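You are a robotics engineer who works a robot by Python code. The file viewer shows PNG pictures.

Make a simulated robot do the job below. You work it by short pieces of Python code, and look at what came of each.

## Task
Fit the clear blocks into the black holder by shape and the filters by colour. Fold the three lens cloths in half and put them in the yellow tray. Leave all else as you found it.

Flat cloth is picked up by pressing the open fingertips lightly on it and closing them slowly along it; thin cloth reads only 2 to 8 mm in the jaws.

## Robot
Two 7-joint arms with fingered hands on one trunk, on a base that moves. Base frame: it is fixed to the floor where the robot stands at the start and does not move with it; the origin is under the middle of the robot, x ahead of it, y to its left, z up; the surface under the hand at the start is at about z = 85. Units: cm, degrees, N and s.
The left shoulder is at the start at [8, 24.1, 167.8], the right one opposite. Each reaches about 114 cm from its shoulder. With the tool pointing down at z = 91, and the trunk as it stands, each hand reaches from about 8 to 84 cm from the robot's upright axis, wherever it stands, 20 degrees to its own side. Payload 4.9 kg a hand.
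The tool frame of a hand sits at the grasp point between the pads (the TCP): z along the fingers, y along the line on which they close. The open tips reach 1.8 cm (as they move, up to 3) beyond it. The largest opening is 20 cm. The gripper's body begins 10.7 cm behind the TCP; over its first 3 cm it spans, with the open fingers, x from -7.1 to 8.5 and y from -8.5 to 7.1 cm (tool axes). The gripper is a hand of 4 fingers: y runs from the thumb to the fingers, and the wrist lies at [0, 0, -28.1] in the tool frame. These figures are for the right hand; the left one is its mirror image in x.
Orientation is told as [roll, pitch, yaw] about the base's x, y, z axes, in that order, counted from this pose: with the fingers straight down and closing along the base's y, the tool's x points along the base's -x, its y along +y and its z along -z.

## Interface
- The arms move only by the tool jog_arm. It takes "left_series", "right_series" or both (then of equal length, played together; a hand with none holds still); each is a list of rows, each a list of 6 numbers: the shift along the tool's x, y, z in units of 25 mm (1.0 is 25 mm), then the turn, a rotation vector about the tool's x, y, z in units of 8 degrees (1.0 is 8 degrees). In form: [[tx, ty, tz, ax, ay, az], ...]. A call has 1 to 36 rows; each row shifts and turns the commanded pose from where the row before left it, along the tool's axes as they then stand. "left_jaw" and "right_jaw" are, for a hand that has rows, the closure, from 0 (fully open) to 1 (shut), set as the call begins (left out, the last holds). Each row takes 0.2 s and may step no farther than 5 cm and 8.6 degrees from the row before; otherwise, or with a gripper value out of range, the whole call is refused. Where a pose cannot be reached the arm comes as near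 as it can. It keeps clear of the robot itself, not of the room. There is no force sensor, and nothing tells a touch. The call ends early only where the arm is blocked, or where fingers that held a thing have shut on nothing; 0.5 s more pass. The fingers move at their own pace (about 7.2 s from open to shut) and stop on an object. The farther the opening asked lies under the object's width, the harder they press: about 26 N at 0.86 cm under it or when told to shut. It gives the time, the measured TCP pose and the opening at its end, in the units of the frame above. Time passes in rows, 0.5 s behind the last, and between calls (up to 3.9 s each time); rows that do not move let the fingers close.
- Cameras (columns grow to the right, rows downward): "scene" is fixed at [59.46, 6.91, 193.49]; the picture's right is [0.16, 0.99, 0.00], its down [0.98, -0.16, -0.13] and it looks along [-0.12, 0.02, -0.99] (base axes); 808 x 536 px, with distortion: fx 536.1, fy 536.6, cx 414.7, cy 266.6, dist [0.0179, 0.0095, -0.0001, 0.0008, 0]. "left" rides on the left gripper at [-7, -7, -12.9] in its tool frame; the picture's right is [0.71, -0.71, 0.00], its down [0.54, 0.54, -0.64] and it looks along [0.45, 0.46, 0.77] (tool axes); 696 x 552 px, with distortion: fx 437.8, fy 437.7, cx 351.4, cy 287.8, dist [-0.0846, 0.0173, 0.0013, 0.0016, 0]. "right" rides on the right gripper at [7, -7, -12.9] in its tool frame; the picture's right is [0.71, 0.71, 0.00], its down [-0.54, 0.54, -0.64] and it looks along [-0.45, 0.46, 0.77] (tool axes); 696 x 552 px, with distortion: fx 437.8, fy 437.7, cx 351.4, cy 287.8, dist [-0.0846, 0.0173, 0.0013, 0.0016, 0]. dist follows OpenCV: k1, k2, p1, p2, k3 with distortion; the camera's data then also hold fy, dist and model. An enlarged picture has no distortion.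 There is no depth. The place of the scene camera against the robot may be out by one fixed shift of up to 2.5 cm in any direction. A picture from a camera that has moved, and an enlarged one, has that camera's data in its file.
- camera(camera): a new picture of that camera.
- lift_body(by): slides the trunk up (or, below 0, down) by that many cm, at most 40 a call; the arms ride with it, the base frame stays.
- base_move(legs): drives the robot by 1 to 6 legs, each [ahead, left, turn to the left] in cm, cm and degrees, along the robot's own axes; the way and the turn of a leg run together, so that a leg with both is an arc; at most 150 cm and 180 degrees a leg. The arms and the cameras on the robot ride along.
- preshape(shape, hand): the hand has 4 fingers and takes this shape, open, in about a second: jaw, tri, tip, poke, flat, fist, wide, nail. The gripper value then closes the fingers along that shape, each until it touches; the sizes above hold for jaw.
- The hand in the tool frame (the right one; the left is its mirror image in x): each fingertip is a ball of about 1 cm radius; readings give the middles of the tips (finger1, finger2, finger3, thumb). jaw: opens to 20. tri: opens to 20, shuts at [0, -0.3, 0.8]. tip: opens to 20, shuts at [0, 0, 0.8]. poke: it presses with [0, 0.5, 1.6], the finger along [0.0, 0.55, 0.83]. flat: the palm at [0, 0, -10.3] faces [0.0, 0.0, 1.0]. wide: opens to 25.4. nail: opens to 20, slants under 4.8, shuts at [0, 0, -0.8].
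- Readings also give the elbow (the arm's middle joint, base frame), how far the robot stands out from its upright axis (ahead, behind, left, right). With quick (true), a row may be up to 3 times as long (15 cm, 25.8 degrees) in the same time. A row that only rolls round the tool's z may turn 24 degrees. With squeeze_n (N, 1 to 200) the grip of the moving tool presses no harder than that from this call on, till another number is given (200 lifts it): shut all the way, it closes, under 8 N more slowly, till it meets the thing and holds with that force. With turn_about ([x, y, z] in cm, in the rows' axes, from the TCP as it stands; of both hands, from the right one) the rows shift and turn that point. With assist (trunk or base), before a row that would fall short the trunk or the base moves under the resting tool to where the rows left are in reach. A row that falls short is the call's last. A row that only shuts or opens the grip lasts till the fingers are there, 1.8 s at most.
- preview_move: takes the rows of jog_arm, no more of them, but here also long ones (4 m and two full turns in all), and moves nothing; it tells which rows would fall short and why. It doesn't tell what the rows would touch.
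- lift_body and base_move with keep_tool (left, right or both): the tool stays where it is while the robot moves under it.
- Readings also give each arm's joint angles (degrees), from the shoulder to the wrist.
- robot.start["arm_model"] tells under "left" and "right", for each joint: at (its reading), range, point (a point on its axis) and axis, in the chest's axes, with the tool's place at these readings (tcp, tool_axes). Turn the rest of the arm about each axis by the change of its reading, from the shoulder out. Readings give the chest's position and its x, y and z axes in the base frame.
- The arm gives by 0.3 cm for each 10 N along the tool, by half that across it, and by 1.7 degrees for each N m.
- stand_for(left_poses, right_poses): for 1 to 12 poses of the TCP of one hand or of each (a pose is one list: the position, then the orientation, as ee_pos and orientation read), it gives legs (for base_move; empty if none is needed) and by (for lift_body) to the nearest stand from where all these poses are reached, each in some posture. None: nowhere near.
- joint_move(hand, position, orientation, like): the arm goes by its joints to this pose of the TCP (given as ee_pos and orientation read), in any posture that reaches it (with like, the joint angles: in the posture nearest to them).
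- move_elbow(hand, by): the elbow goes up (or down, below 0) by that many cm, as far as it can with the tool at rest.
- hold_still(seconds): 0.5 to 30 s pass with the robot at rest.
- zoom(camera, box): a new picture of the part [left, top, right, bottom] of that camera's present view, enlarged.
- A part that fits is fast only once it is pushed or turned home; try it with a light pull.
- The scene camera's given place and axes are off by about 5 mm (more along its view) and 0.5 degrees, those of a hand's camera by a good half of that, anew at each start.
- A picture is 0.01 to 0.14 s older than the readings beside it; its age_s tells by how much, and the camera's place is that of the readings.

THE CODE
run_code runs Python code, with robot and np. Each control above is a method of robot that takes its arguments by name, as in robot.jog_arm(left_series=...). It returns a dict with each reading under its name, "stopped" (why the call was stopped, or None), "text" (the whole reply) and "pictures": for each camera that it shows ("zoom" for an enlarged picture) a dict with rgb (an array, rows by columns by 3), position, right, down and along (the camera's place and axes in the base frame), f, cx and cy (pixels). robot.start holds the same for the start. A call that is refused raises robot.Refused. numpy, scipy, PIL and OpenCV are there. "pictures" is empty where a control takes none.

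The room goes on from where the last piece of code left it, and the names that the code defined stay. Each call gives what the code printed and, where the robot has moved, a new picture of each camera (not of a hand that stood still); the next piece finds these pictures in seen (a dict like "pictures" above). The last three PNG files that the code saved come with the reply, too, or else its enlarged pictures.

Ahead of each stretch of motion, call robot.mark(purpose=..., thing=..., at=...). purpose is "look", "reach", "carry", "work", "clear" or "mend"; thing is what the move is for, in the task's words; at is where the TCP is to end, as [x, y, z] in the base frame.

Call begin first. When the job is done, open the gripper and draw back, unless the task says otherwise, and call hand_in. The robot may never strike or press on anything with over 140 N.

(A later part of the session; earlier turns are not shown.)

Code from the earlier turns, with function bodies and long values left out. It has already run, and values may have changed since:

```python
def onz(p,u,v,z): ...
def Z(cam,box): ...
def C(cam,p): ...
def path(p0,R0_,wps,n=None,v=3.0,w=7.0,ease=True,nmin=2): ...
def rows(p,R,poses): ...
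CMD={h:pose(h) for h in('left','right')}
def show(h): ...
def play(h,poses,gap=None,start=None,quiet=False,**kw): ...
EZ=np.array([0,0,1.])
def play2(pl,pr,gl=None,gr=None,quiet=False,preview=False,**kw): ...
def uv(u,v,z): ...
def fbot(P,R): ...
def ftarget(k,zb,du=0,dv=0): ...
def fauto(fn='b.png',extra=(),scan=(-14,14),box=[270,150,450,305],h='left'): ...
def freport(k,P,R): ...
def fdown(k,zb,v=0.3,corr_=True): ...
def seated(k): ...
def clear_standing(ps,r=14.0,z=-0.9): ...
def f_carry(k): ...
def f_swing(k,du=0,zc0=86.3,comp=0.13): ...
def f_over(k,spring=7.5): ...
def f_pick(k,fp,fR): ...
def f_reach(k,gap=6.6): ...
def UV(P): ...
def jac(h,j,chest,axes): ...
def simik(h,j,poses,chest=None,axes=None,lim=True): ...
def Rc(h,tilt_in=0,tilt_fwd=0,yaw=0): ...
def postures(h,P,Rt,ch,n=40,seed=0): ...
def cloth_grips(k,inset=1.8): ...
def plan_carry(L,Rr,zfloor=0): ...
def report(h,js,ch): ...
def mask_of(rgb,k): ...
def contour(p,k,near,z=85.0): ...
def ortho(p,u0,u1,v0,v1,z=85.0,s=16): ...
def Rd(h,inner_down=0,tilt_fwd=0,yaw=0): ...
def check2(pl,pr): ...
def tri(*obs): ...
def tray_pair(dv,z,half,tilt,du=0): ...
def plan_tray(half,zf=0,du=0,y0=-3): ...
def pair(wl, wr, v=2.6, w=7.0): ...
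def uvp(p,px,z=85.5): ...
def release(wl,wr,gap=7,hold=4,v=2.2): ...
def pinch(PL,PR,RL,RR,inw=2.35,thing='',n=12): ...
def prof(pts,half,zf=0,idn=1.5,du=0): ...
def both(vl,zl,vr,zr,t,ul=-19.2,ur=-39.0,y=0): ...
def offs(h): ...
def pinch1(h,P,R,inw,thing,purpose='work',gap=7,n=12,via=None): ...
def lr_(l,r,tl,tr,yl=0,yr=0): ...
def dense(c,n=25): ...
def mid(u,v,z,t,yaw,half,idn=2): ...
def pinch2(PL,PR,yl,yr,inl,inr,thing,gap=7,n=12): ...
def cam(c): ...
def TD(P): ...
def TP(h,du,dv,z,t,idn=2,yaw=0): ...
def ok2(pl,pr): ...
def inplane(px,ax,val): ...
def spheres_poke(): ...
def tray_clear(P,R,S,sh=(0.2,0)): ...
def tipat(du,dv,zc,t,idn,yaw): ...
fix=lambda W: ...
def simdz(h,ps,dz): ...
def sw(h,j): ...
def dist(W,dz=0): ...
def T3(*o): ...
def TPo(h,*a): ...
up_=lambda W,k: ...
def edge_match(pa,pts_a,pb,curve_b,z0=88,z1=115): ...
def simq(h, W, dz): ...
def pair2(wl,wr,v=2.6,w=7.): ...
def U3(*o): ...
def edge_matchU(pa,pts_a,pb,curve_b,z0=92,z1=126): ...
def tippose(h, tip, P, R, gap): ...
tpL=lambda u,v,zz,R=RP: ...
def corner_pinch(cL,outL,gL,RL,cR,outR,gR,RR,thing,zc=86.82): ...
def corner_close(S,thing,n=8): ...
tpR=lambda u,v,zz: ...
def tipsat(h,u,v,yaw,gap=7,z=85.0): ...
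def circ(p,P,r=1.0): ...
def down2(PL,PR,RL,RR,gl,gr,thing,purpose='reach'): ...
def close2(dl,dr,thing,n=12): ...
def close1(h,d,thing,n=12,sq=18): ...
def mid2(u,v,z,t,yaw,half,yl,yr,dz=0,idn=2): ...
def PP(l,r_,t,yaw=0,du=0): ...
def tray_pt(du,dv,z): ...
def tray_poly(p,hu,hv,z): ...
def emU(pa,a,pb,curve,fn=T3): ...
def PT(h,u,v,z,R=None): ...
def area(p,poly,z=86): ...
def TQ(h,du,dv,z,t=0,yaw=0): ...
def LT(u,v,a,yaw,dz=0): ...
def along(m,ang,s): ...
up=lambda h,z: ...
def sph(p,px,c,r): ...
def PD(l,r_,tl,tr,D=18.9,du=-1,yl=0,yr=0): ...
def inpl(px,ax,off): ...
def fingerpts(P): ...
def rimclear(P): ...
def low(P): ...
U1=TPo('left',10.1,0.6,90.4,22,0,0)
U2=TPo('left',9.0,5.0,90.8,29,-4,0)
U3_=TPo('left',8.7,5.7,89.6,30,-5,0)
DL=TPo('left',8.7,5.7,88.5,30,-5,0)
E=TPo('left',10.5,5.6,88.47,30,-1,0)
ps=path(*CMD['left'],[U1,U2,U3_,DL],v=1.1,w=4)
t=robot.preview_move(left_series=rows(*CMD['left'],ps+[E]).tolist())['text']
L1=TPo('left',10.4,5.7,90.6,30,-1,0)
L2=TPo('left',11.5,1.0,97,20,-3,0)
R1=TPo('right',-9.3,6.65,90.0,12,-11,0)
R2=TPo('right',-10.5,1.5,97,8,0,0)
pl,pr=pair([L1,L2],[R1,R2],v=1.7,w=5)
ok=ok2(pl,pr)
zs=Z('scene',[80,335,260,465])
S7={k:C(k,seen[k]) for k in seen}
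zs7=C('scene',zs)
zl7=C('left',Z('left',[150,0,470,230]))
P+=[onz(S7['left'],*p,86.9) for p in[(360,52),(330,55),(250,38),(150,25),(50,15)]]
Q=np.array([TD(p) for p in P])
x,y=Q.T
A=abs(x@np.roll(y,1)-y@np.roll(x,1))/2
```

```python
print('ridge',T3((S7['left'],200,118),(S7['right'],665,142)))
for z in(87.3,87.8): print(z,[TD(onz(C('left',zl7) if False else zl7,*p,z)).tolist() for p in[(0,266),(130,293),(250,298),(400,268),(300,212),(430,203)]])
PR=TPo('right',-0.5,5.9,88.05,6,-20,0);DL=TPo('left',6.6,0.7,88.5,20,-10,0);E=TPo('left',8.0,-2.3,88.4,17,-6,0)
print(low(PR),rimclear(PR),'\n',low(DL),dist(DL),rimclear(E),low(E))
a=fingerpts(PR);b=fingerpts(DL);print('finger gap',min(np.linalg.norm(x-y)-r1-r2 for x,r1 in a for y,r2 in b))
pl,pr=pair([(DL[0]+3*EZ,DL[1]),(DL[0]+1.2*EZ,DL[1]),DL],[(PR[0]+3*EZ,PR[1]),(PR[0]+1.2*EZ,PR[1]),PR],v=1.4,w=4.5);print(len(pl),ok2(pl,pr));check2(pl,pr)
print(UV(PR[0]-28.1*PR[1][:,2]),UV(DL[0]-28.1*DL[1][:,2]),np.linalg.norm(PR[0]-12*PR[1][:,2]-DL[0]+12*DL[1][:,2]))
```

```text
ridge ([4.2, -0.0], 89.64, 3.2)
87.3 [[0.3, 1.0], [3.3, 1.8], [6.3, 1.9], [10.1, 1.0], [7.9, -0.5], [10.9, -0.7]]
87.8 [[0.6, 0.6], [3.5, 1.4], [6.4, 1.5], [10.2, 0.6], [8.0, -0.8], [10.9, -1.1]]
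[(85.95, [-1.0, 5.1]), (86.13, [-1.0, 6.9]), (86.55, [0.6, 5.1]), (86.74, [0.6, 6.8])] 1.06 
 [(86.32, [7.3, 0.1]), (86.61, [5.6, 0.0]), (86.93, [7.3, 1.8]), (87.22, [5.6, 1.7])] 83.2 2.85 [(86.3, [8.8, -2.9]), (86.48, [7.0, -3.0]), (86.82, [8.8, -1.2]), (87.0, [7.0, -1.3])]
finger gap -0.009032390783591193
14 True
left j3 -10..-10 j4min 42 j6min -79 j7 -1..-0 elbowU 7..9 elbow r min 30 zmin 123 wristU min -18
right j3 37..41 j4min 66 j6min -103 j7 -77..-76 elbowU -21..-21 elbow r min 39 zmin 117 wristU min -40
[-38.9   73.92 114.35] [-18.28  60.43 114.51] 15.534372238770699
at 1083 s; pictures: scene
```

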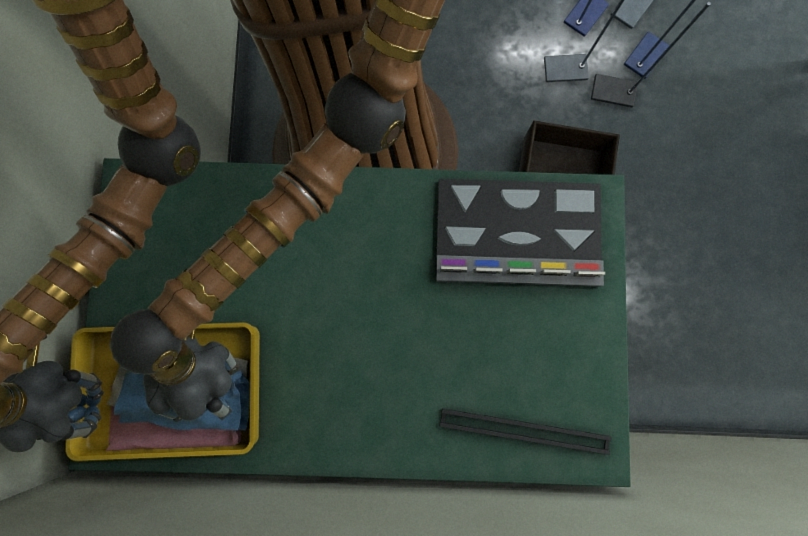

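```python
PR=TPo('right',-2.6,5.6,88.0,6,-18,0);DL=TPo('left',6.7,0.9,88.5,20,-10,0);E=TPo('left',7.9,-2.0,88.35,17,-6,0)
a=fingerpts(PR);b=fingerpts(DL);print('finger gap',min(np.linalg.norm(x-y)-r1-r2 for x,r1 in a for y,r2 in b),rimclear(PR),low(PR)[:2])
pl,pr=pair([(DL[0]+3*EZ,DL[1]),(DL[0]+1.2*EZ,DL[1]),DL],[(PR[0]+3*EZ,PR[1]),(PR[0]+1.2*EZ,PR[1]),PR],v=1.3,w=4.5)
if ok2(pl,pr):
    robot.mark(purpose='reach',thing='blue lens cloth',at=[float(x) for x in DL[0]])
    r=play2(pl,pr);print(offs('left'),offs('right'))
    if not r['stopped'] and offs('left')[2]<0.3 and offs('right')[2]<0.45:
        robot.mark(purpose='work',thing='blue lens cloth',at=[float(x) for x in E[0]])
        r=play('left',path(*CMD['left'],[E],v=0.55));print(offs('left'),offs('right'))
zs=Z('scene',[80,335,260,465])
```

```text
finger gap 1.9607685528728496 1.37 [(85.92, [-3.2, 4.8]), (86.1, [-3.2, 6.6])]
left t 1086.2 pos [65.0, -35.08, 88.51] ori [21.1, 7.3, -141.8] gap 0.55 | cmd [ 65.01 -35.09  88.51] [  21.11    7.27 -141.97] 
  j [-44.1, 38.7, -9.8, 43.9, -1.3, -60.8, 0.1] elbow [29.9, 2.1, 124.5] tips [[-1.21, 0.0, 0.79], [0.02, 1.27, 1.0], [1.19, 0.04, 0.77], [-0.01, -1.31, 0.83]] stopped None
right t 1086.2 pos [68.62, -44.85, 88.11] ori [17.0, 8.2, -49.4] gap 0.53 | cmd [ 68.66 -44.83  88.04] [ 17.11   8.24 -49.37] 
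  j [1.8, 28.3, 41.6, 68.2, -0.1, -94.8, -78.3] elbow [31.8, -27.5, 118.9] tips [[1.35, -0.02, 0.94], [0.0, 1.31, 0.83], [-1.3, 0.07, 0.86], [-0.03, -1.35, 0.81]] stopped None
[-0.01  0.01  0.  ] [-0.04 -0.02  0.07]
left t 1088.4 pos [62.26, -33.61, 88.41] ori [16.6, 7.9, -141.4] gap 0.42 | cmd [ 62.26 -33.57  88.36] [  16.26    7.82 -141.34] 
  j [-44.8, 36.6, -10.3, 48.3, -2.4, -68.0, 1.8] elbow [28.7, 2.6, 123.4] tips [[-1.21, 0.0, 0.79], [0.02, 1.27, 1.0], [1.19, 0.04, 0.77], [-0.05, -1.3, 0.87]] stopped None
[-0.   -0.04  0.05] [-0.    0.    0.04]
at 1088 s; pictures: scene, right, left, 1237_zoom.png
```

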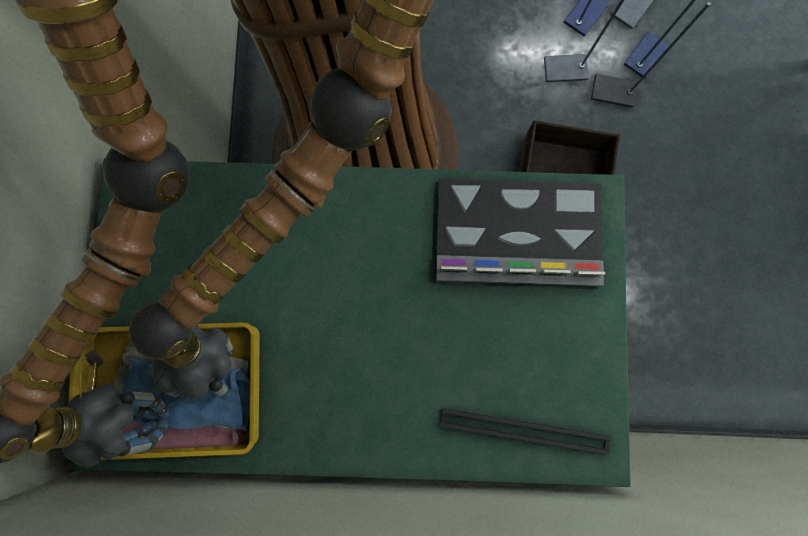

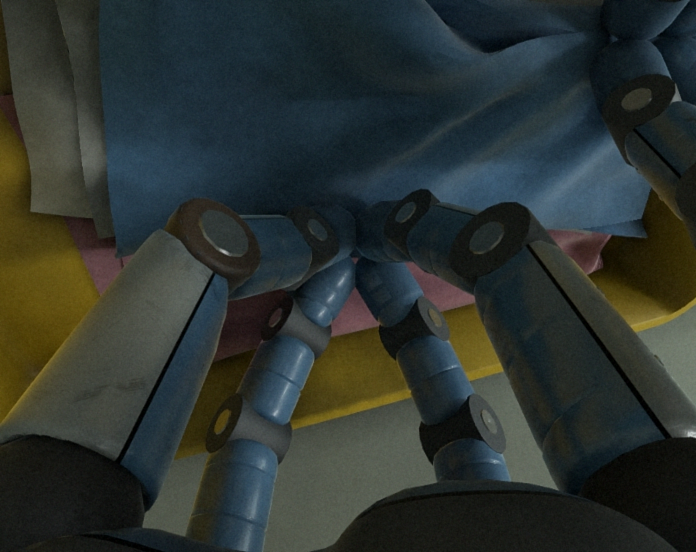

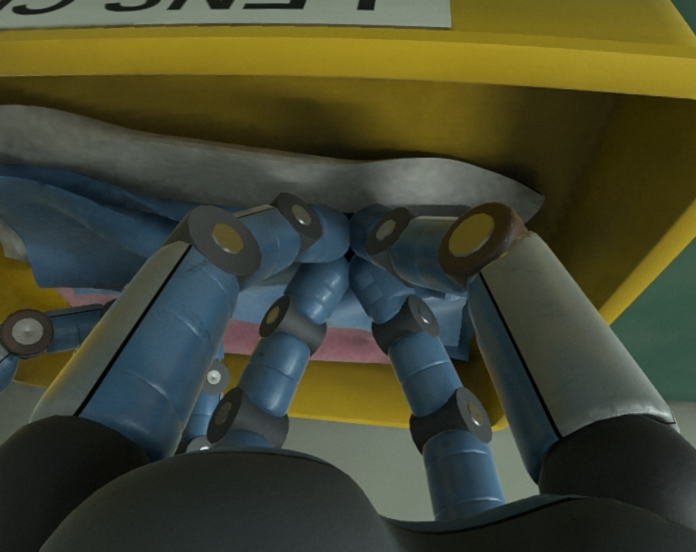

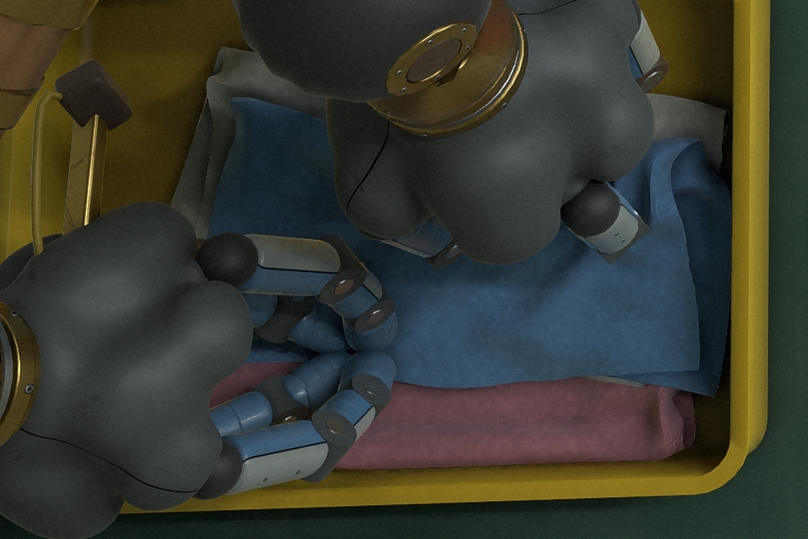

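```python
pL,RL=CMD['left'];pR,RR=CMD['right']
FL=(uv(3,44,110),Rd('left',0,8,0));FR=(uv(-25,44,110),Rd('right',0,8,0))
wl=[(pL+3*EZ,RL),(uv(-17,65,99),Rd('left',-4,15,3)),(uv(-7,54,107),Rd('left',-2,11,0)),FL]
wr=[(pR+3*EZ,RR),(uv(-32,72,99),Rd('right',-10,7,3)),(uv(-29,57,107),Rd('right',-3,8,0)),FR]
pl,pr=pair(wl,wr,v=2.6,w=6);print(len(pl),ok2(pl,pr));check2(pl,pr)
print([round(float(np.linalg.norm(a[0]-b[0])),1) for a,b in zip(pl,pr)],[round(float(a[0][2]),1) for a in pl])
k=4
if ok2(pl,pr):
    robot.mark(purpose='clear',thing='blue lens cloth',at=[float(x) for x in FL[0]])
    r=play2(pl[:k],pr[:k],quiet=True)
    if not r['stopped']: r=play2(pl[k:],pr[k:],gl=20,gr=20)
    else: show('left');show('right')
zs=Z('scene',[65,315,275,470])
```

```text
left hand would fall short: row 16 (row 16: the arm would meet the other arm; short by 1.7 cm and 0.0 degrees; another posture of the arm reaches the last pose; with assist the robot looks for a place from which the rows are in reach)
left fingertips at the last pose, as now bent (base frame): [[42.9, -6.0, 109.1], [44.6, -6.4, 109.2], [44.9, -4.6, 109.3], [43.2, -4.2, 109.0]]
right fingertips at the last pose, as now bent (base frame): [[38.0, -31.7, 109.0], [39.7, -32.1, 109.2], [39.4, -33.8, 109.2], [37.6, -33.5, 109.1]]
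19 False
left j3 -10..-8 j4min 48 j6min -115 j7 -15..1 elbowU 7..22 elbow r min 23 zmin 112 wristU min -19
right j3 40..117 j4min 68 j6min -114 j7 -98..-68 elbowU -21..5 elbow r min 18 zmin 115 wristU min -40
[13.0, 13.0, 13.4, 14.4, 15.8, 17.1, 18.1, 18.9, 19.7, 20.4, 21.1, 21.9, 22.9, 23.9, 24.9, 25.9, 26.9, 27.6, 28.0] [89.4, 91.4, 93.8, 96.0, 98.1, 99.7, 101.2, 102.5, 103.8, 104.9, 105.9, 106.8, 107.5, 108.1, 108.8, 109.3, 109.7, 109.9, 110.0]
left hand would fall short: row 16 (row 16: the arm would meet the other arm; short by 1.7 cm and 0.0 degrees; another posture of the arm reaches the last pose; with assist the robot looks for a place from which the rows are in reach)
left fingertips at the last pose, as now bent (base frame): [[42.9, -6.0, 109.1], [44.6, -6.4, 109.2], [44.9, -4.6, 109.3], [43.2, -4.2, 109.0]]
right fingertips at the last pose, as now bent (base frame): [[38.0, -31.7, 109.0], [39.7, -32.1, 109.2], [39.4, -33.8, 109.2], [37.6, -33.5, 109.1]]
at 1088 s; pictures: scene, 1241_zoom.png
```

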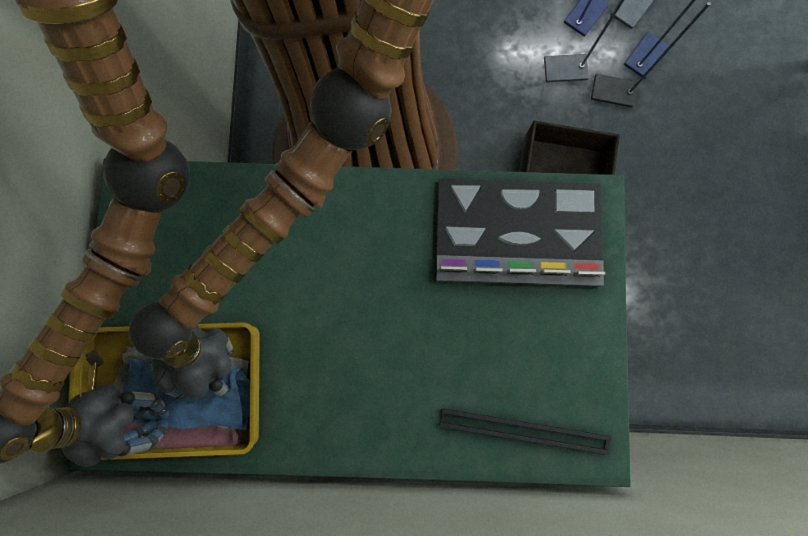

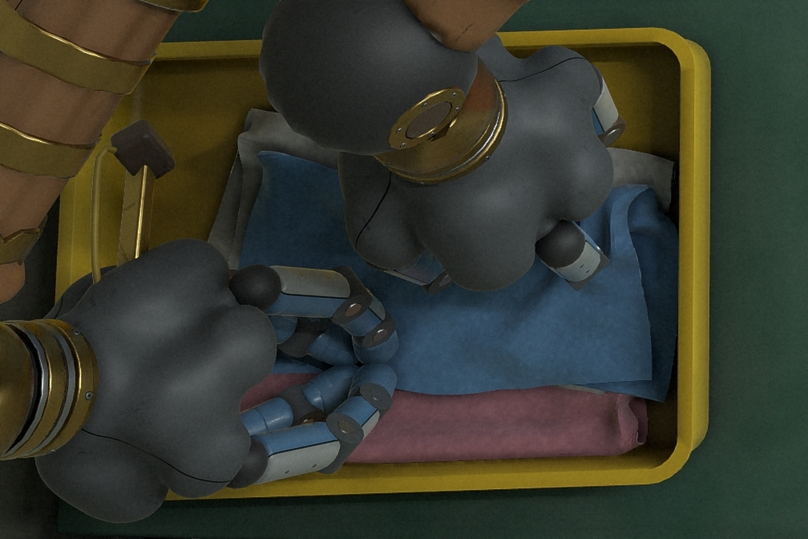

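```python
for (fr,t) in[((-20,50,101),0),((-17,52,102),0),((-14,52,102),2)]:
    FL=(uv(16,58,103),Rd('left',0,6,0));FR=(uv(*fr),Rd('right',0,t,0))
    wl=[(pL+3*EZ,RL),(uv(-16,66,98),Rd('left',-4,15,3)),(uv(0,61,102),Rd('left',-2,10,0)),FL]
    wr=[(pR+3*EZ,RR),(uv(-31,73,98),Rd('right',-10,5,3)),(uv((fr[0]-31)/2,(fr[1]+73)/2,100.5),Rd('right',-4,3,0)),FR]
    pl,pr=pair(wl,wr,v=2.8,w=6);print(fr,len(pl),ok2(pl,pr));check2(pl,pr)
    print([round(float(np.linalg.norm(a[0]-b[0])),1) for a,b in zip(pl,pr)])
```

```text
(-20, 50, 101) 19 True
left j3 -10..-2 j4min 48 j6min -113 j7 -35..1 elbowU 7..23 elbow r min 28 zmin 114 wristU min -19
right j3 39..110 j4min 68 j6min -114 j7 -78..-60 elbowU -21..-3 elbow r min 15 zmin 114 wristU min -40
[13.0, 13.0, 13.5, 14.7, 16.2, 17.6, 18.9, 20.1, 21.4, 22.8, 24.3, 25.9, 27.6, 29.4, 31.2, 33.1, 35.0, 36.3, 36.9]
(-17, 52, 102) 19 True
left j3 -10..-2 j4min 48 j6min -113 j7 -35..1 elbowU 7..23 elbow r min 28 zmin 114 wristU min -19
right j3 39..103 j4min 68 j6min -114 j7 -78..-56 elbowU -21..-3 elbow r min 16 zmin 114 wristU min -40
[13.0, 13.0, 13.5, 14.7, 16.2, 17.5, 18.7, 19.8, 20.9, 21.9, 23.1, 24.4, 25.8, 27.2, 28.8, 30.3, 31.9, 33.0, 33.6]
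(-14, 52, 102) 19 True
left j3 -10..-2 j4min 48 j6min -113 j7 -35..1 elbowU 7..23 elbow r min 28 zmin 114 wristU min -19
right j3 39..104 j4min 68 j6min -114 j7 -78..-58 elbowU -21..-4 elbow r min 14 zmin 114 wristU min -40
[13.0, 13.0, 13.5, 14.7, 16.2, 17.5, 18.5, 19.4, 20.2, 20.9, 21.8, 22.8, 24.0, 25.2, 26.5, 27.8, 29.2, 30.1, 30.6]
at 1088 s; pictures: scene
```

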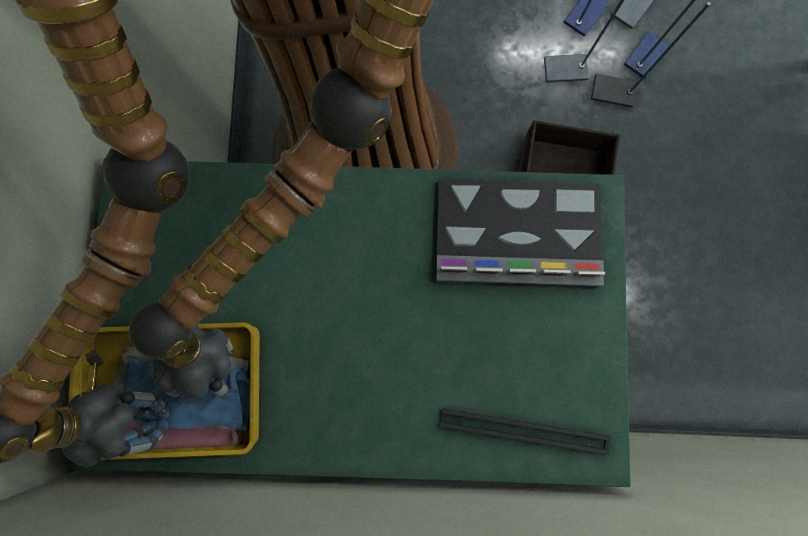

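```python
zh=Z('scene',[430,172,625,295]);zk=Z('scene',[420,380,680,490])
FL=(uv(24,58,104),Rd('left',0,3,0));FR=(uv(-5,58,103),Rd('right',0,2,0))
wl=[(pL+3*EZ,RL),(uv(-16,66,98),Rd('left',-4,15,3)),(uv(4,61,103),Rd('left',-2,9,0)),FL]
wr=[(pR+3*EZ,RR),(uv(-31,73,98),Rd('right',-10,5,3)),(uv(-18,65,102),Rd('right',-4,3,0)),FR]
pl,pr=pair(wl,wr,v=2.8,w=6);ok=ok2(pl,pr);print(len(pl),ok);check2(pl,pr)
print([round(float(np.linalg.norm(a[0]-b[0])),1) for a,b in zip(pl,pr)])
```

```text
21 True
left j3 -59..-3 j4min 48 j6min -114 j7 -32..1 elbowU 7..37 elbow r min 28 zmin 115 wristU min -19
right j3 38..78 j4min 68 j6min -114 j7 -78..-49 elbowU -21..-4 elbow r min 19 zmin 115 wristU min -40
[13.0, 13.0, 13.6, 14.9, 16.5, 17.8, 18.9, 19.6, 20.2, 20.7, 21.3, 21.9, 22.7, 23.5, 24.4, 25.3, 26.2, 27.1, 28.1, 28.7, 29.0]
at 1088 s; pictures: scene, 1247_zoom.png, 1248_zoom.png
```

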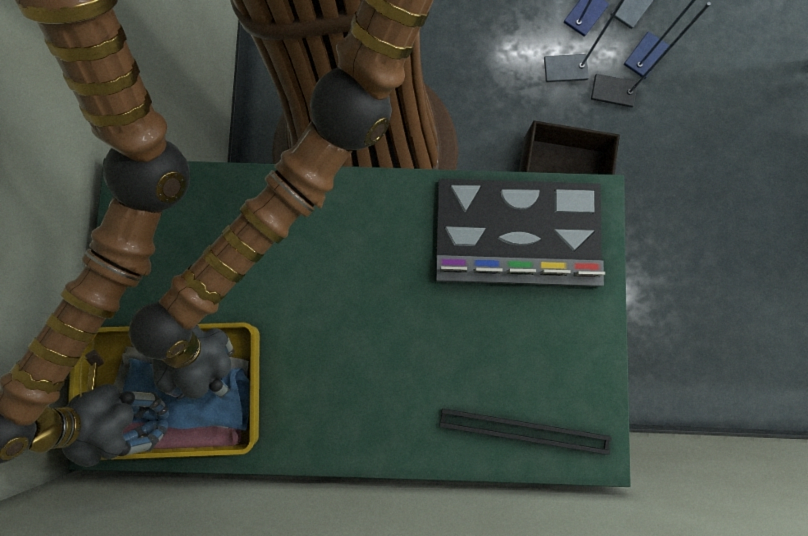

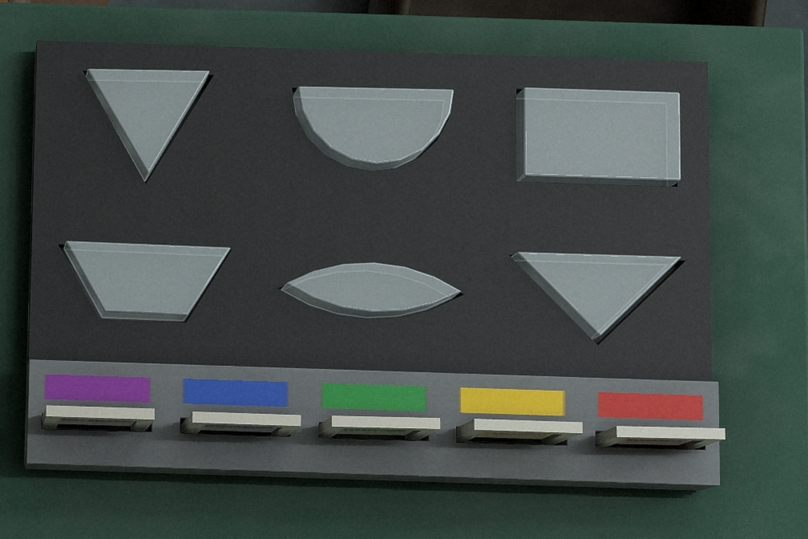

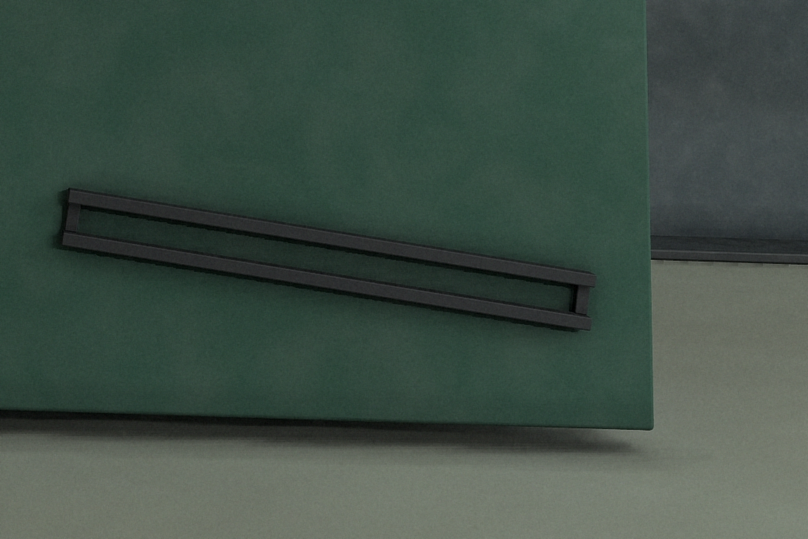

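```python
FL=(uv(21,61,103),Rd('left',0,14,0));FR=(uv(-6,61,103),Rd('right',0,14,0))
wl=[(pL+3*EZ,RL),(uv(-16,66,98),Rd('left',-4,16,3)),(uv(3,63,102.5),Rd('left',-2,15,0)),FL]
wr=[(pR+3*EZ,RR),(uv(-31,73,98),Rd('right',-10,8,3)),(uv(-18,66,102),Rd('right',-4,12,0)),FR]
pl,pr=pair(wl,wr,v=2.8,w=6);ok=ok2(pl,pr);print(len(pl),ok);check2(pl,pr)
k=4
if ok:
    robot.mark(purpose='clear',thing='blue lens cloth',at=[float(x) for x in FL[0]])
    r=play2(pl[:k],pr[:k],quiet=True)
    if not r['stopped']: r=play2(pl[k:],pr[k:],gl=20,gr=20)
    else: show('left');show('right')
zs=Z('scene',[65,315,275,470])
```

```text
20 True
left j3 -10..-1 j4min 48 j6min -105 j7 -41..1 elbowU 7..24 elbow r min 28 zmin 114 wristU min -19
right j3 27..41 j4min 68 j6min -108 j7 -78..-28 elbowU -21..-18 elbow r min 26 zmin 113 wristU min -40
left t 1094.7 pos [63.89, 9.16, 103.01] ori [9.9, 9.7, -144.9] gap 19.98 | cmd [ 63.85   9.24 103.  ] [  10.      9.85 -144.9 ] 
  j [-14.1, 11.3, -1.9, 108.1, -0.9, -105.5, -40.2] elbow [20.4, 20.9, 113.8] tips [[-10.94, -0.02, 0.78], [-0.03, 11.0, 0.81], [11.04, -0.02, 0.88], [0.06, -11.02, 0.89]] stopped None
right t 1094.7 pos [58.71, -17.35, 102.98] ori [9.8, -9.9, -56.6] gap 19.84 | cmd [ 58.81 -17.29 103.  ] [ 10.    -9.85 -56.63] 
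  j [-32.0, 3.9, 22.6, 117.7, -6.8, -108.0, -27.8] elbow [14.7, -21.7, 112.5] tips [[10.97, 0.05, 0.83], [-0.06, 10.97, 0.86], [-10.98, 0.01, 0.79], [0.0, -11.05, 0.74]] stopped None
at 1095 s; pictures: scene, right, left, 1254_zoom.png
```

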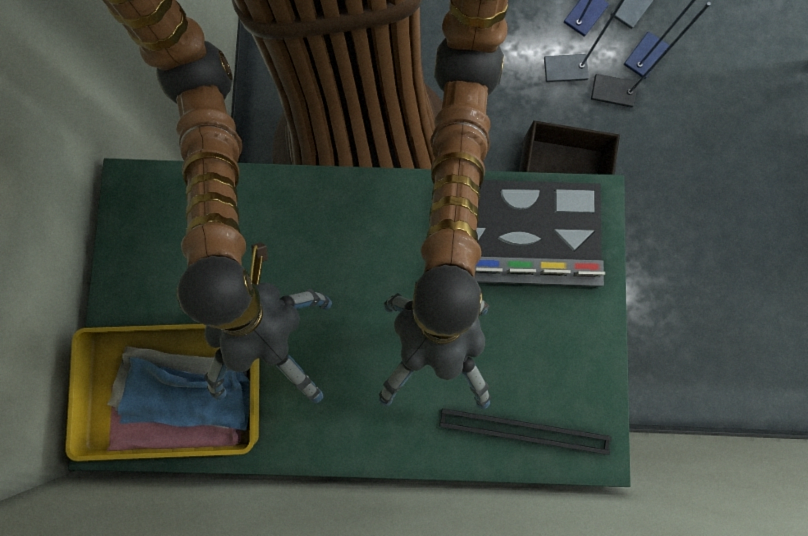

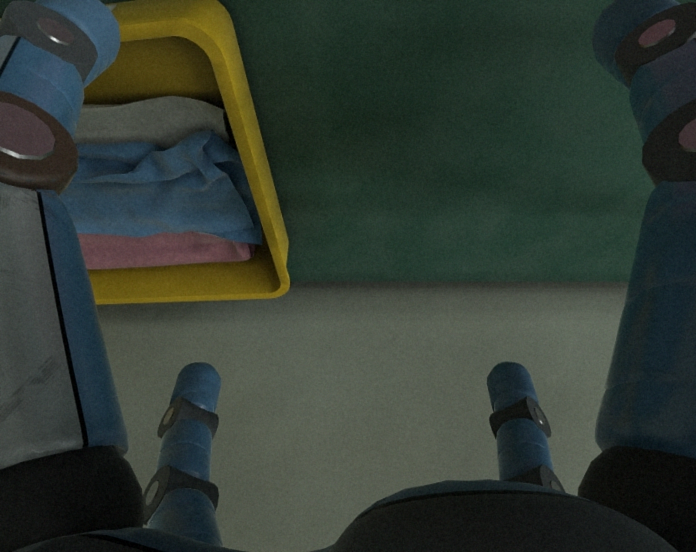

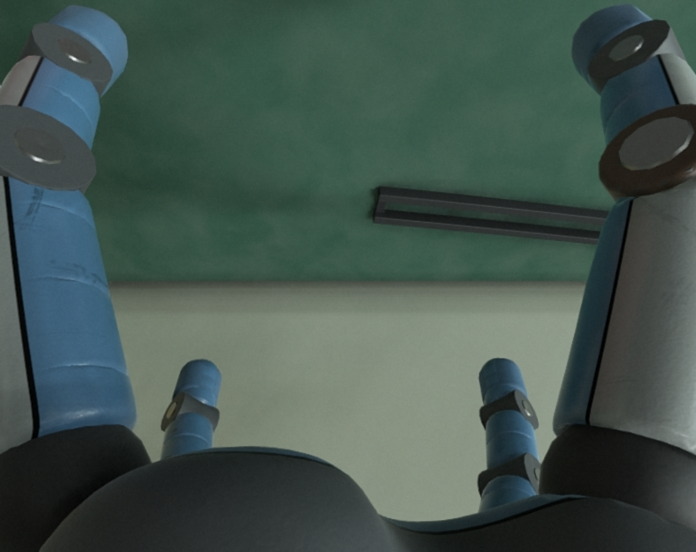

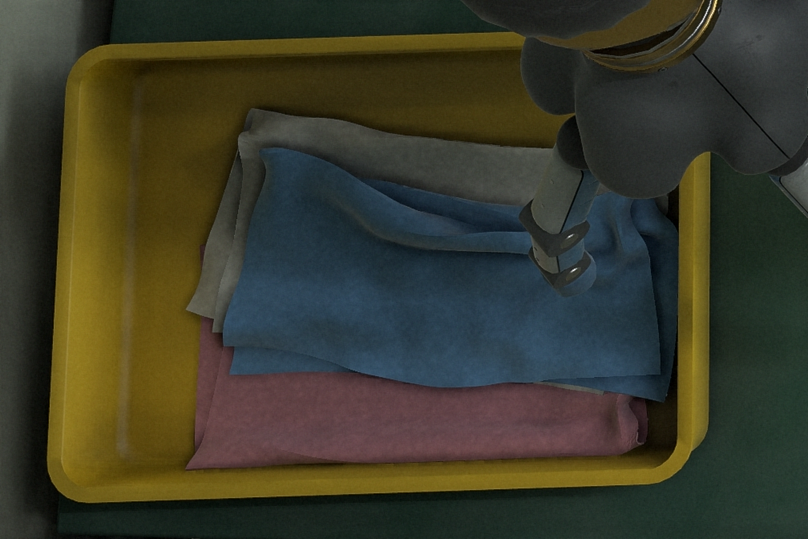

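```python
z8=C('scene',zs);S8={k:C(k,seen[k]) for k in seen}
poly=[(263,150),(223,345),(236,348),(229,375),(360,375),(450,388),(545,383),(667,401),(678,230),(660,198),(600,195),(520,205),(430,192),(370,180),(320,157)]
Q=np.array([TD(onz(z8,*p,86.6)) for p in poly]);x,y=Q.T;A=abs(x@np.roll(y,1)-y@np.roll(x,1))/2;print(Q.tolist(),'area',A,A/(24.6*25.5))
zr8=C('right',Z('right',[70,80,290,280]));zs9=Z('scene',[105,340,255,455])
st=C('scene',robot.start['pictures']['scene'])
from PIL import Image
a=np.array(robot.start['pictures']['scene']['rgb']);b=np.array(seen['scene']['rgb'])
Image.fromarray(np.vstack([a,b]).astype(np.uint8)).save('cmp.png')
```

```text
[[-8.3, -6.1], [-10.2, 4.4], [-9.5, 4.6], [-9.9, 6.1], [-2.6, 6.4], [2.3, 7.3], [7.6, 7.2], [14.3, 8.5], [14.9, -0.8], [13.9, -2.6], [10.6, -2.9], [6.1, -2.5], [1.1, -3.4], [-2.3, -4.2], [-5.1, -5.6]] area 258.17999999999995 0.41157340985174545
at 1095 s; pictures: cmp.png
```

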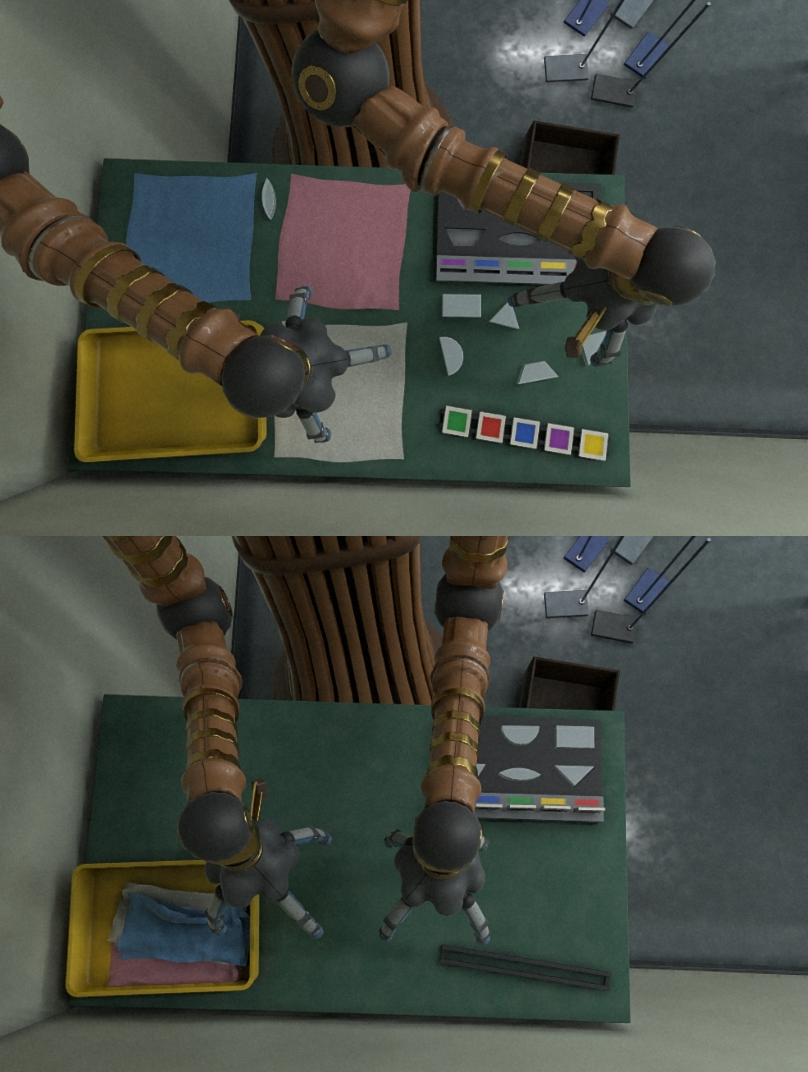

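```python
zr8=C('right',Z('right',[70,80,290,280]));zs9=C('scene',Z('scene',[105,340,255,455]))
c=[onz(st,*p,84.9) for p in[(135,174),(257,174),(251,300)]];print(np.linalg.norm(c[0]-c[1]),np.linalg.norm(c[1]-c[2]))
```

```text
25.09704152589624 26.136066281111646
at 1095 s; pictures: 1258_zoom.png, 1259_zoom.png
```

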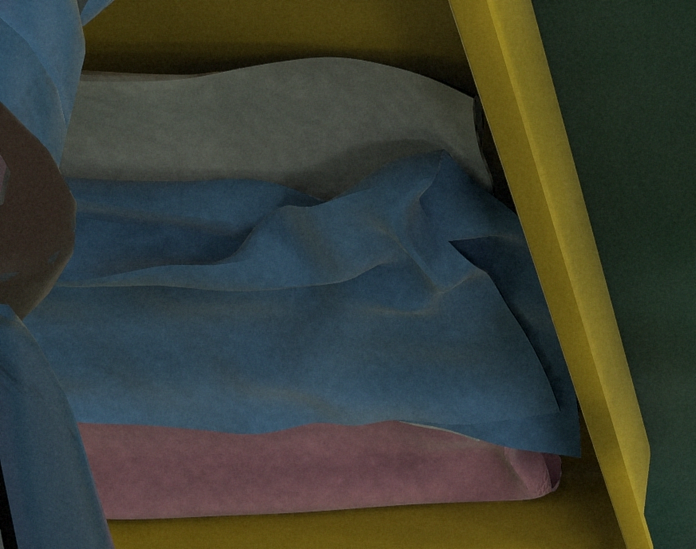

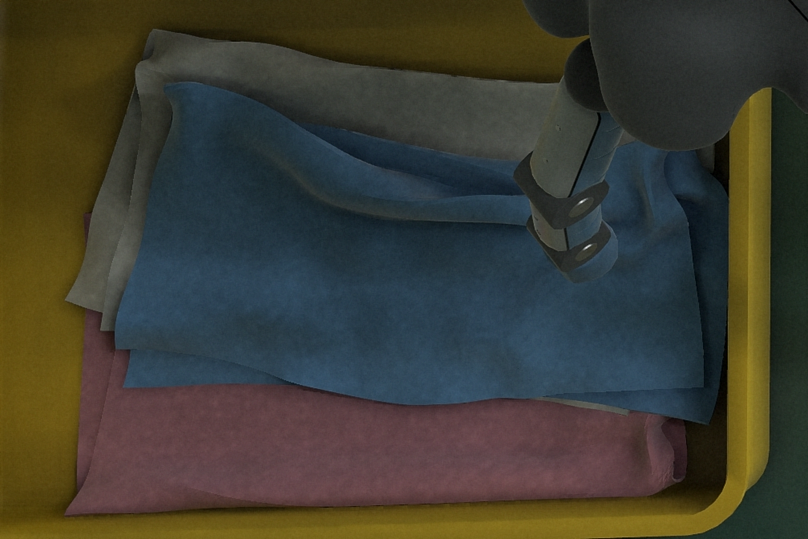

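```python
oL=np.zeros(3);oR=np.zeros(3)
HL=TP('left',9.2,4.4,92.0,30,-5,0);HR=TP('right',-6.0,1.9,91.6,3,-4,0)
wl=[(uv(2,66,102.5),Rd('left',-2,20,1)),(uv(-14,71.5,99.5),Rd('left',-4,26,3)),(HL[0]+3*EZ,HL[1]),HL]
wr=[(uv(-20,66,102.5),Rd('right',-1,11,1)),(uv(-32,71,99.5),Rd('right',-3,6,3)),(HR[0]+3*EZ,HR[1]),HR]
pl,pr=pair(wl,wr,v=1.5,w=4);ok=ok2(pl,pr);print(len(pl),ok);check2(pl,pr)
print([(round(float(np.linalg.norm(a[0]-b[0])),1),round(float(a[0][2]),1),round(max(.5,20-2.78*.2*(i+1)),1)) for i,(a,b) in enumerate(zip(pl,pr))][::3])
```

```text
34 True
left j3 -14..-2 j4min 48 j6min -105 j7 -40..5 elbowU 8..24 elbow r min 29 zmin 114 wristU min -18
right j3 23..36 j4min 80 j6min -109 j7 -73..-29 elbowU -21..-18 elbow r min 26 zmin 113 wristU min -37
[(26.8, 103.0, 19.4), (25.8, 103.0, 17.8), (24.6, 102.9, 16.1), (23.5, 102.7, 14.4), (22.4, 102.6, 12.8), (21.4, 102.3, 11.1), (20.5, 101.8, 9.4), (19.6, 101.0, 7.8), (18.4, 99.9, 6.1), (16.7, 98.1, 4.4), (15.4, 95.0, 2.8), (15.4, 92.0, 1.1)]
at 1095 s; pictures: scene
```

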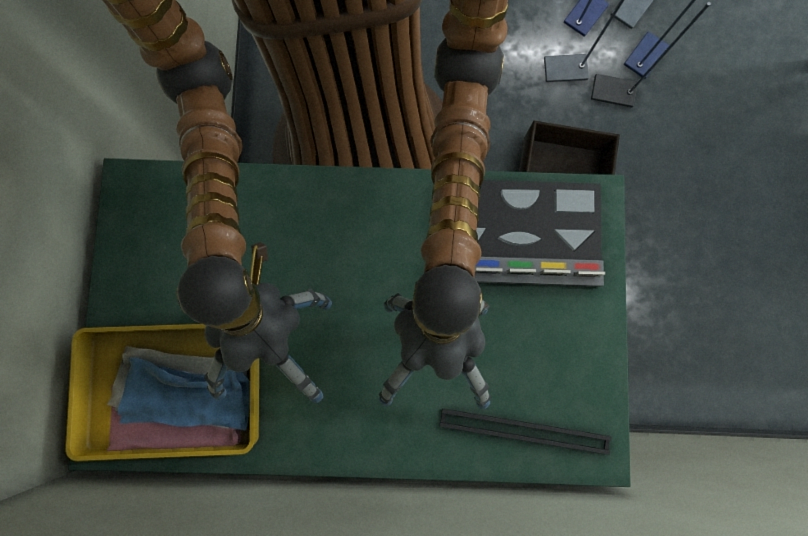

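```python
robot.mark(purpose='reach',thing='blue lens cloth',at=[float(x) for x in HL[0]])
r=play2(pl,pr,gl=0.5,gr=0.5);print(offs('left'),offs('right'))
zs=Z('scene',[80,335,260,465])
```

```text
left t 1102.6 pos [68.91, -33.05, 92.03] ori [25.0, 17.3, -139.1] gap 0.53 | cmd [ 68.82 -32.98  92.  ] [  25.25   17.47 -138.96] 
  j [-42.7, 36.7, -12.5, 50.2, -11.9, -62.1, 4.6] elbow [29.4, 3.2, 123.4] tips [[-1.36, -0.01, 0.87], [0.0, 1.27, 0.83], [1.32, -0.04, 0.74], [-0.03, -1.27, 0.88]] stopped None
right t 1102.6 pos [64.48, -47.88, 91.67] ori [4.8, 0.6, -51.3] gap 0.51 | cmd [ 64.6 -47.8  91.6] [  4.95   0.7  -51.43] 
  j [-2.8, 22.8, 39.1, 82.1, -9.5, -98.9, -74.3] elbow [28.5, -25.6, 116.9] tips [[1.3, 0.01, 0.81], [-0.01, 1.29, 0.9], [-1.2, -0.03, 0.84], [0.03, -1.31, 0.94]] stopped None
[ 0.09 -0.07  0.03] [-0.12 -0.08  0.07]
at 1103 s; pictures: scene, right, left, 1263_zoom.png
```

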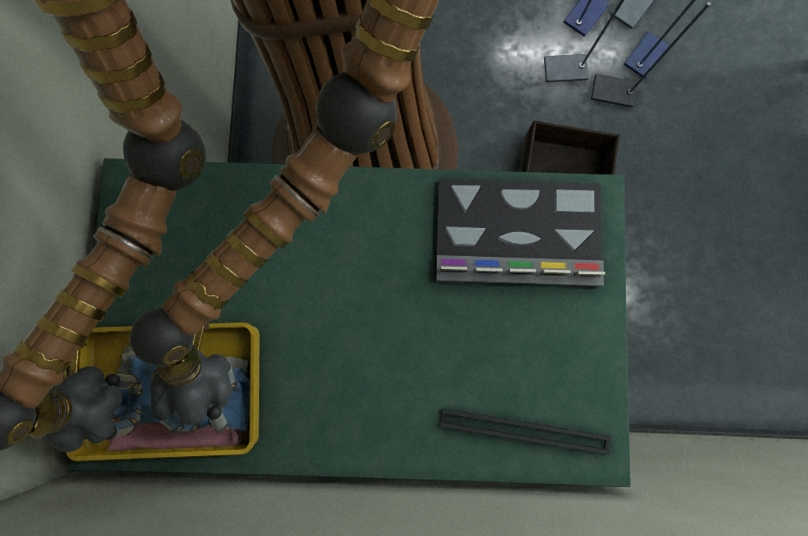

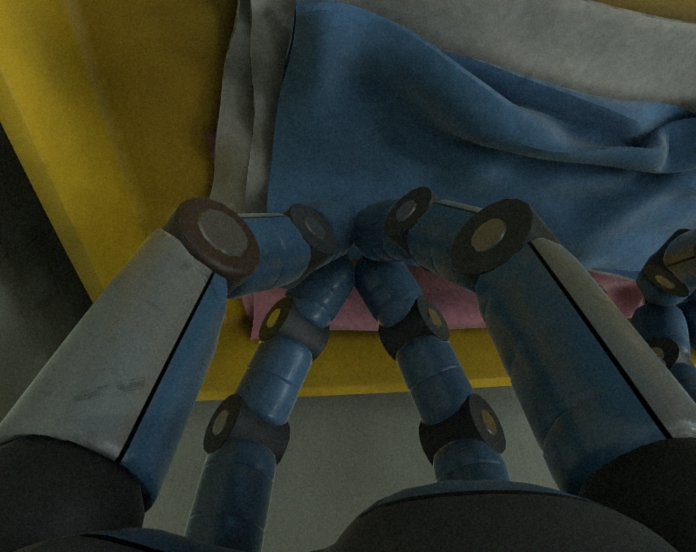

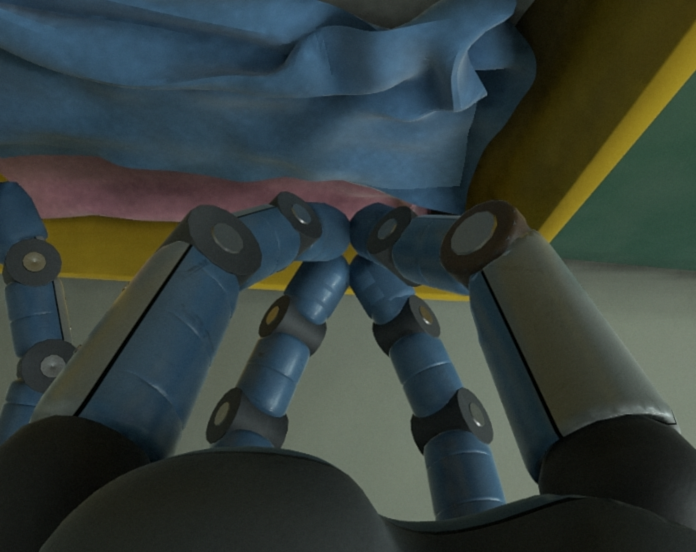

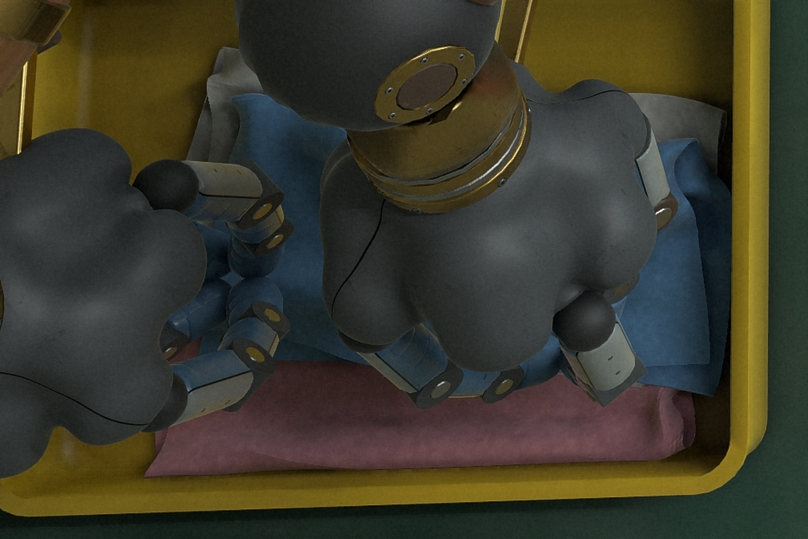

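```python
DL=TP('left',9.2,4.2,88.47,30,-5,0);DR=TP('right',-5.8,1.7,88.05,3,-4,0)
EL=TP('left',9.3,6.7,88.43,30,-5,0);ER=TP('right',-5.9,3.6,88.0,3,-4,0);print(dist(EL),rimclear(EL),rimclear(ER))
pl,pr=pair([(DL[0]+1.2*EZ,DL[1]),DL],[(DR[0]+1.2*EZ,DR[1]),DR],v=1.0)
if ok2(pl+[EL],pr+[ER]):
    robot.mark(purpose='reach',thing='blue lens cloth',at=[float(x) for x in DL[0]])
    r=play2(pl,pr,quiet=True);print(offs('left'),offs('right'),r['stopped'])
    if not r['stopped'] and offs('left')[2]<0.3 and offs('right')[2]<0.35:
        robot.mark(purpose='work',thing='blue lens cloth',at=[float(x) for x in EL[0]])
        pl,pr=pair([EL],[ER],v=0.5);r=play2(pl,pr);print(offs('left'),offs('right'))
zs=Z('scene',[80,335,260,465])
```

```text
84.9 1.63 3.42
[ 0.02 -0.11 -0.  ] [-0.04 -0.05  0.12] None
left t 1107.2 pos [71.1, -33.14, 88.42] ori [25.0, 17.3, -139.1] gap 0.44 | cmd [ 71.11 -33.15  88.43] [  25.25   17.47 -138.96] 
  j [-43.1, 42.5, -12.5, 34.7, -12.0, -52.4, 6.4] elbow [31.6, 0.9, 126.6] tips [[-1.36, -0.01, 0.87], [0.0, 1.27, 0.83], [1.32, -0.04, 0.74], [-0.03, -1.27, 0.88]] stopped None
right t 1107.2 pos [66.24, -47.94, 88.11] ori [4.8, 0.6, -51.3] gap 0.59 | cmd [ 66.3  -47.89  88.  ] [  4.95   0.7  -51.43] 
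  j [-1.0, 24.7, 38.3, 74.3, -10.2, -93.0, -74.0] elbow [29.7, -26.2, 117.6] tips [[1.3, 0.01, 0.81], [-0.01, 1.29, 0.9], [-1.2, -0.03, 0.84], [-0.08, -1.33, 0.79]] stopped None
[-0.01  0.01 -0.01] [-0.06 -0.05  0.11]
at 1107 s; pictures: scene, right, left, 1268_zoom.png
```

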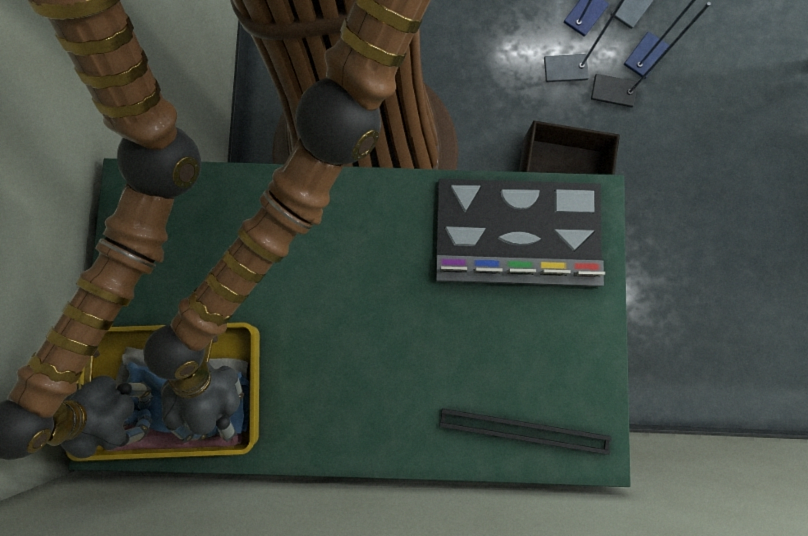

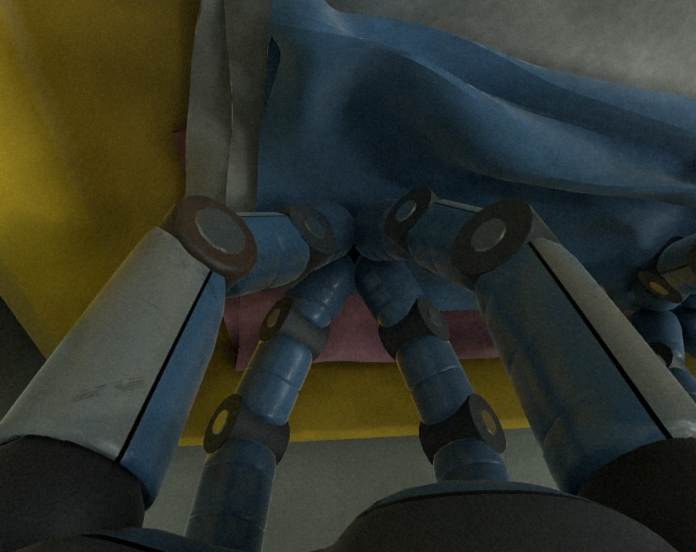

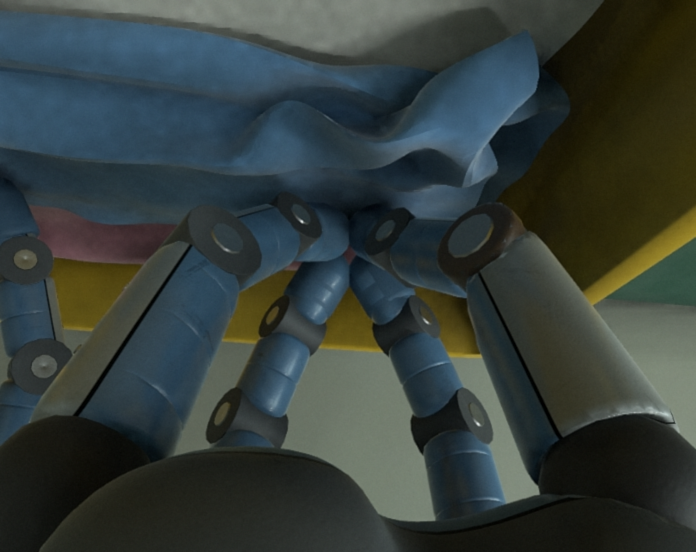

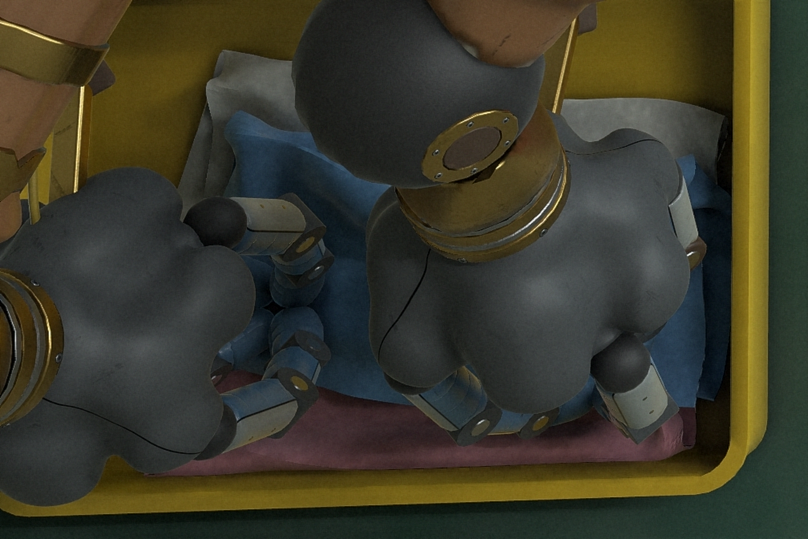

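```python
S9={k:C(k,seen[k]) for k in seen};z9=C('scene',zs)
print('crease L',[TD(onz(S9['left'],*p,86.9)).tolist() for p in[(0,15),(100,20),(200,30),(300,55),(370,65),(430,68),(530,32),(568,100)]])
print('crease R',[TD(onz(S9['right'],*p,86.9)).tolist() for p in[(330,8),(450,32),(550,68),(696,100)]])
print('scene',[TD(onz(z9,*p,86.6)).tolist() for p in[(235,112),(694,157),(697,408),(716,400),(590,412),(400,403),(320,395),(240,375)]])
zl9=Z('left',[200,0,600,260])
```

```text
crease L [[2.1, -3.1], [4.3, -2.8], [6.4, -2.5], [8.5, -1.8], [10.0, -1.6], [11.4, -1.6], [13.2, -2.6], [14.7, -0.8]]
crease R [[-6.7, -4.7], [-3.4, -4.1], [-0.2, -3.2], [5.2, -2.3]]
scene [[-8.4, -5.4], [13.2, -2.5], [13.3, 9.0], [14.2, 8.7], [8.4, 9.0], [-0.4, 8.2], [-4.1, 7.7], [-7.8, 6.6]]
at 1107 s; pictures: 1270_zoom.png
```

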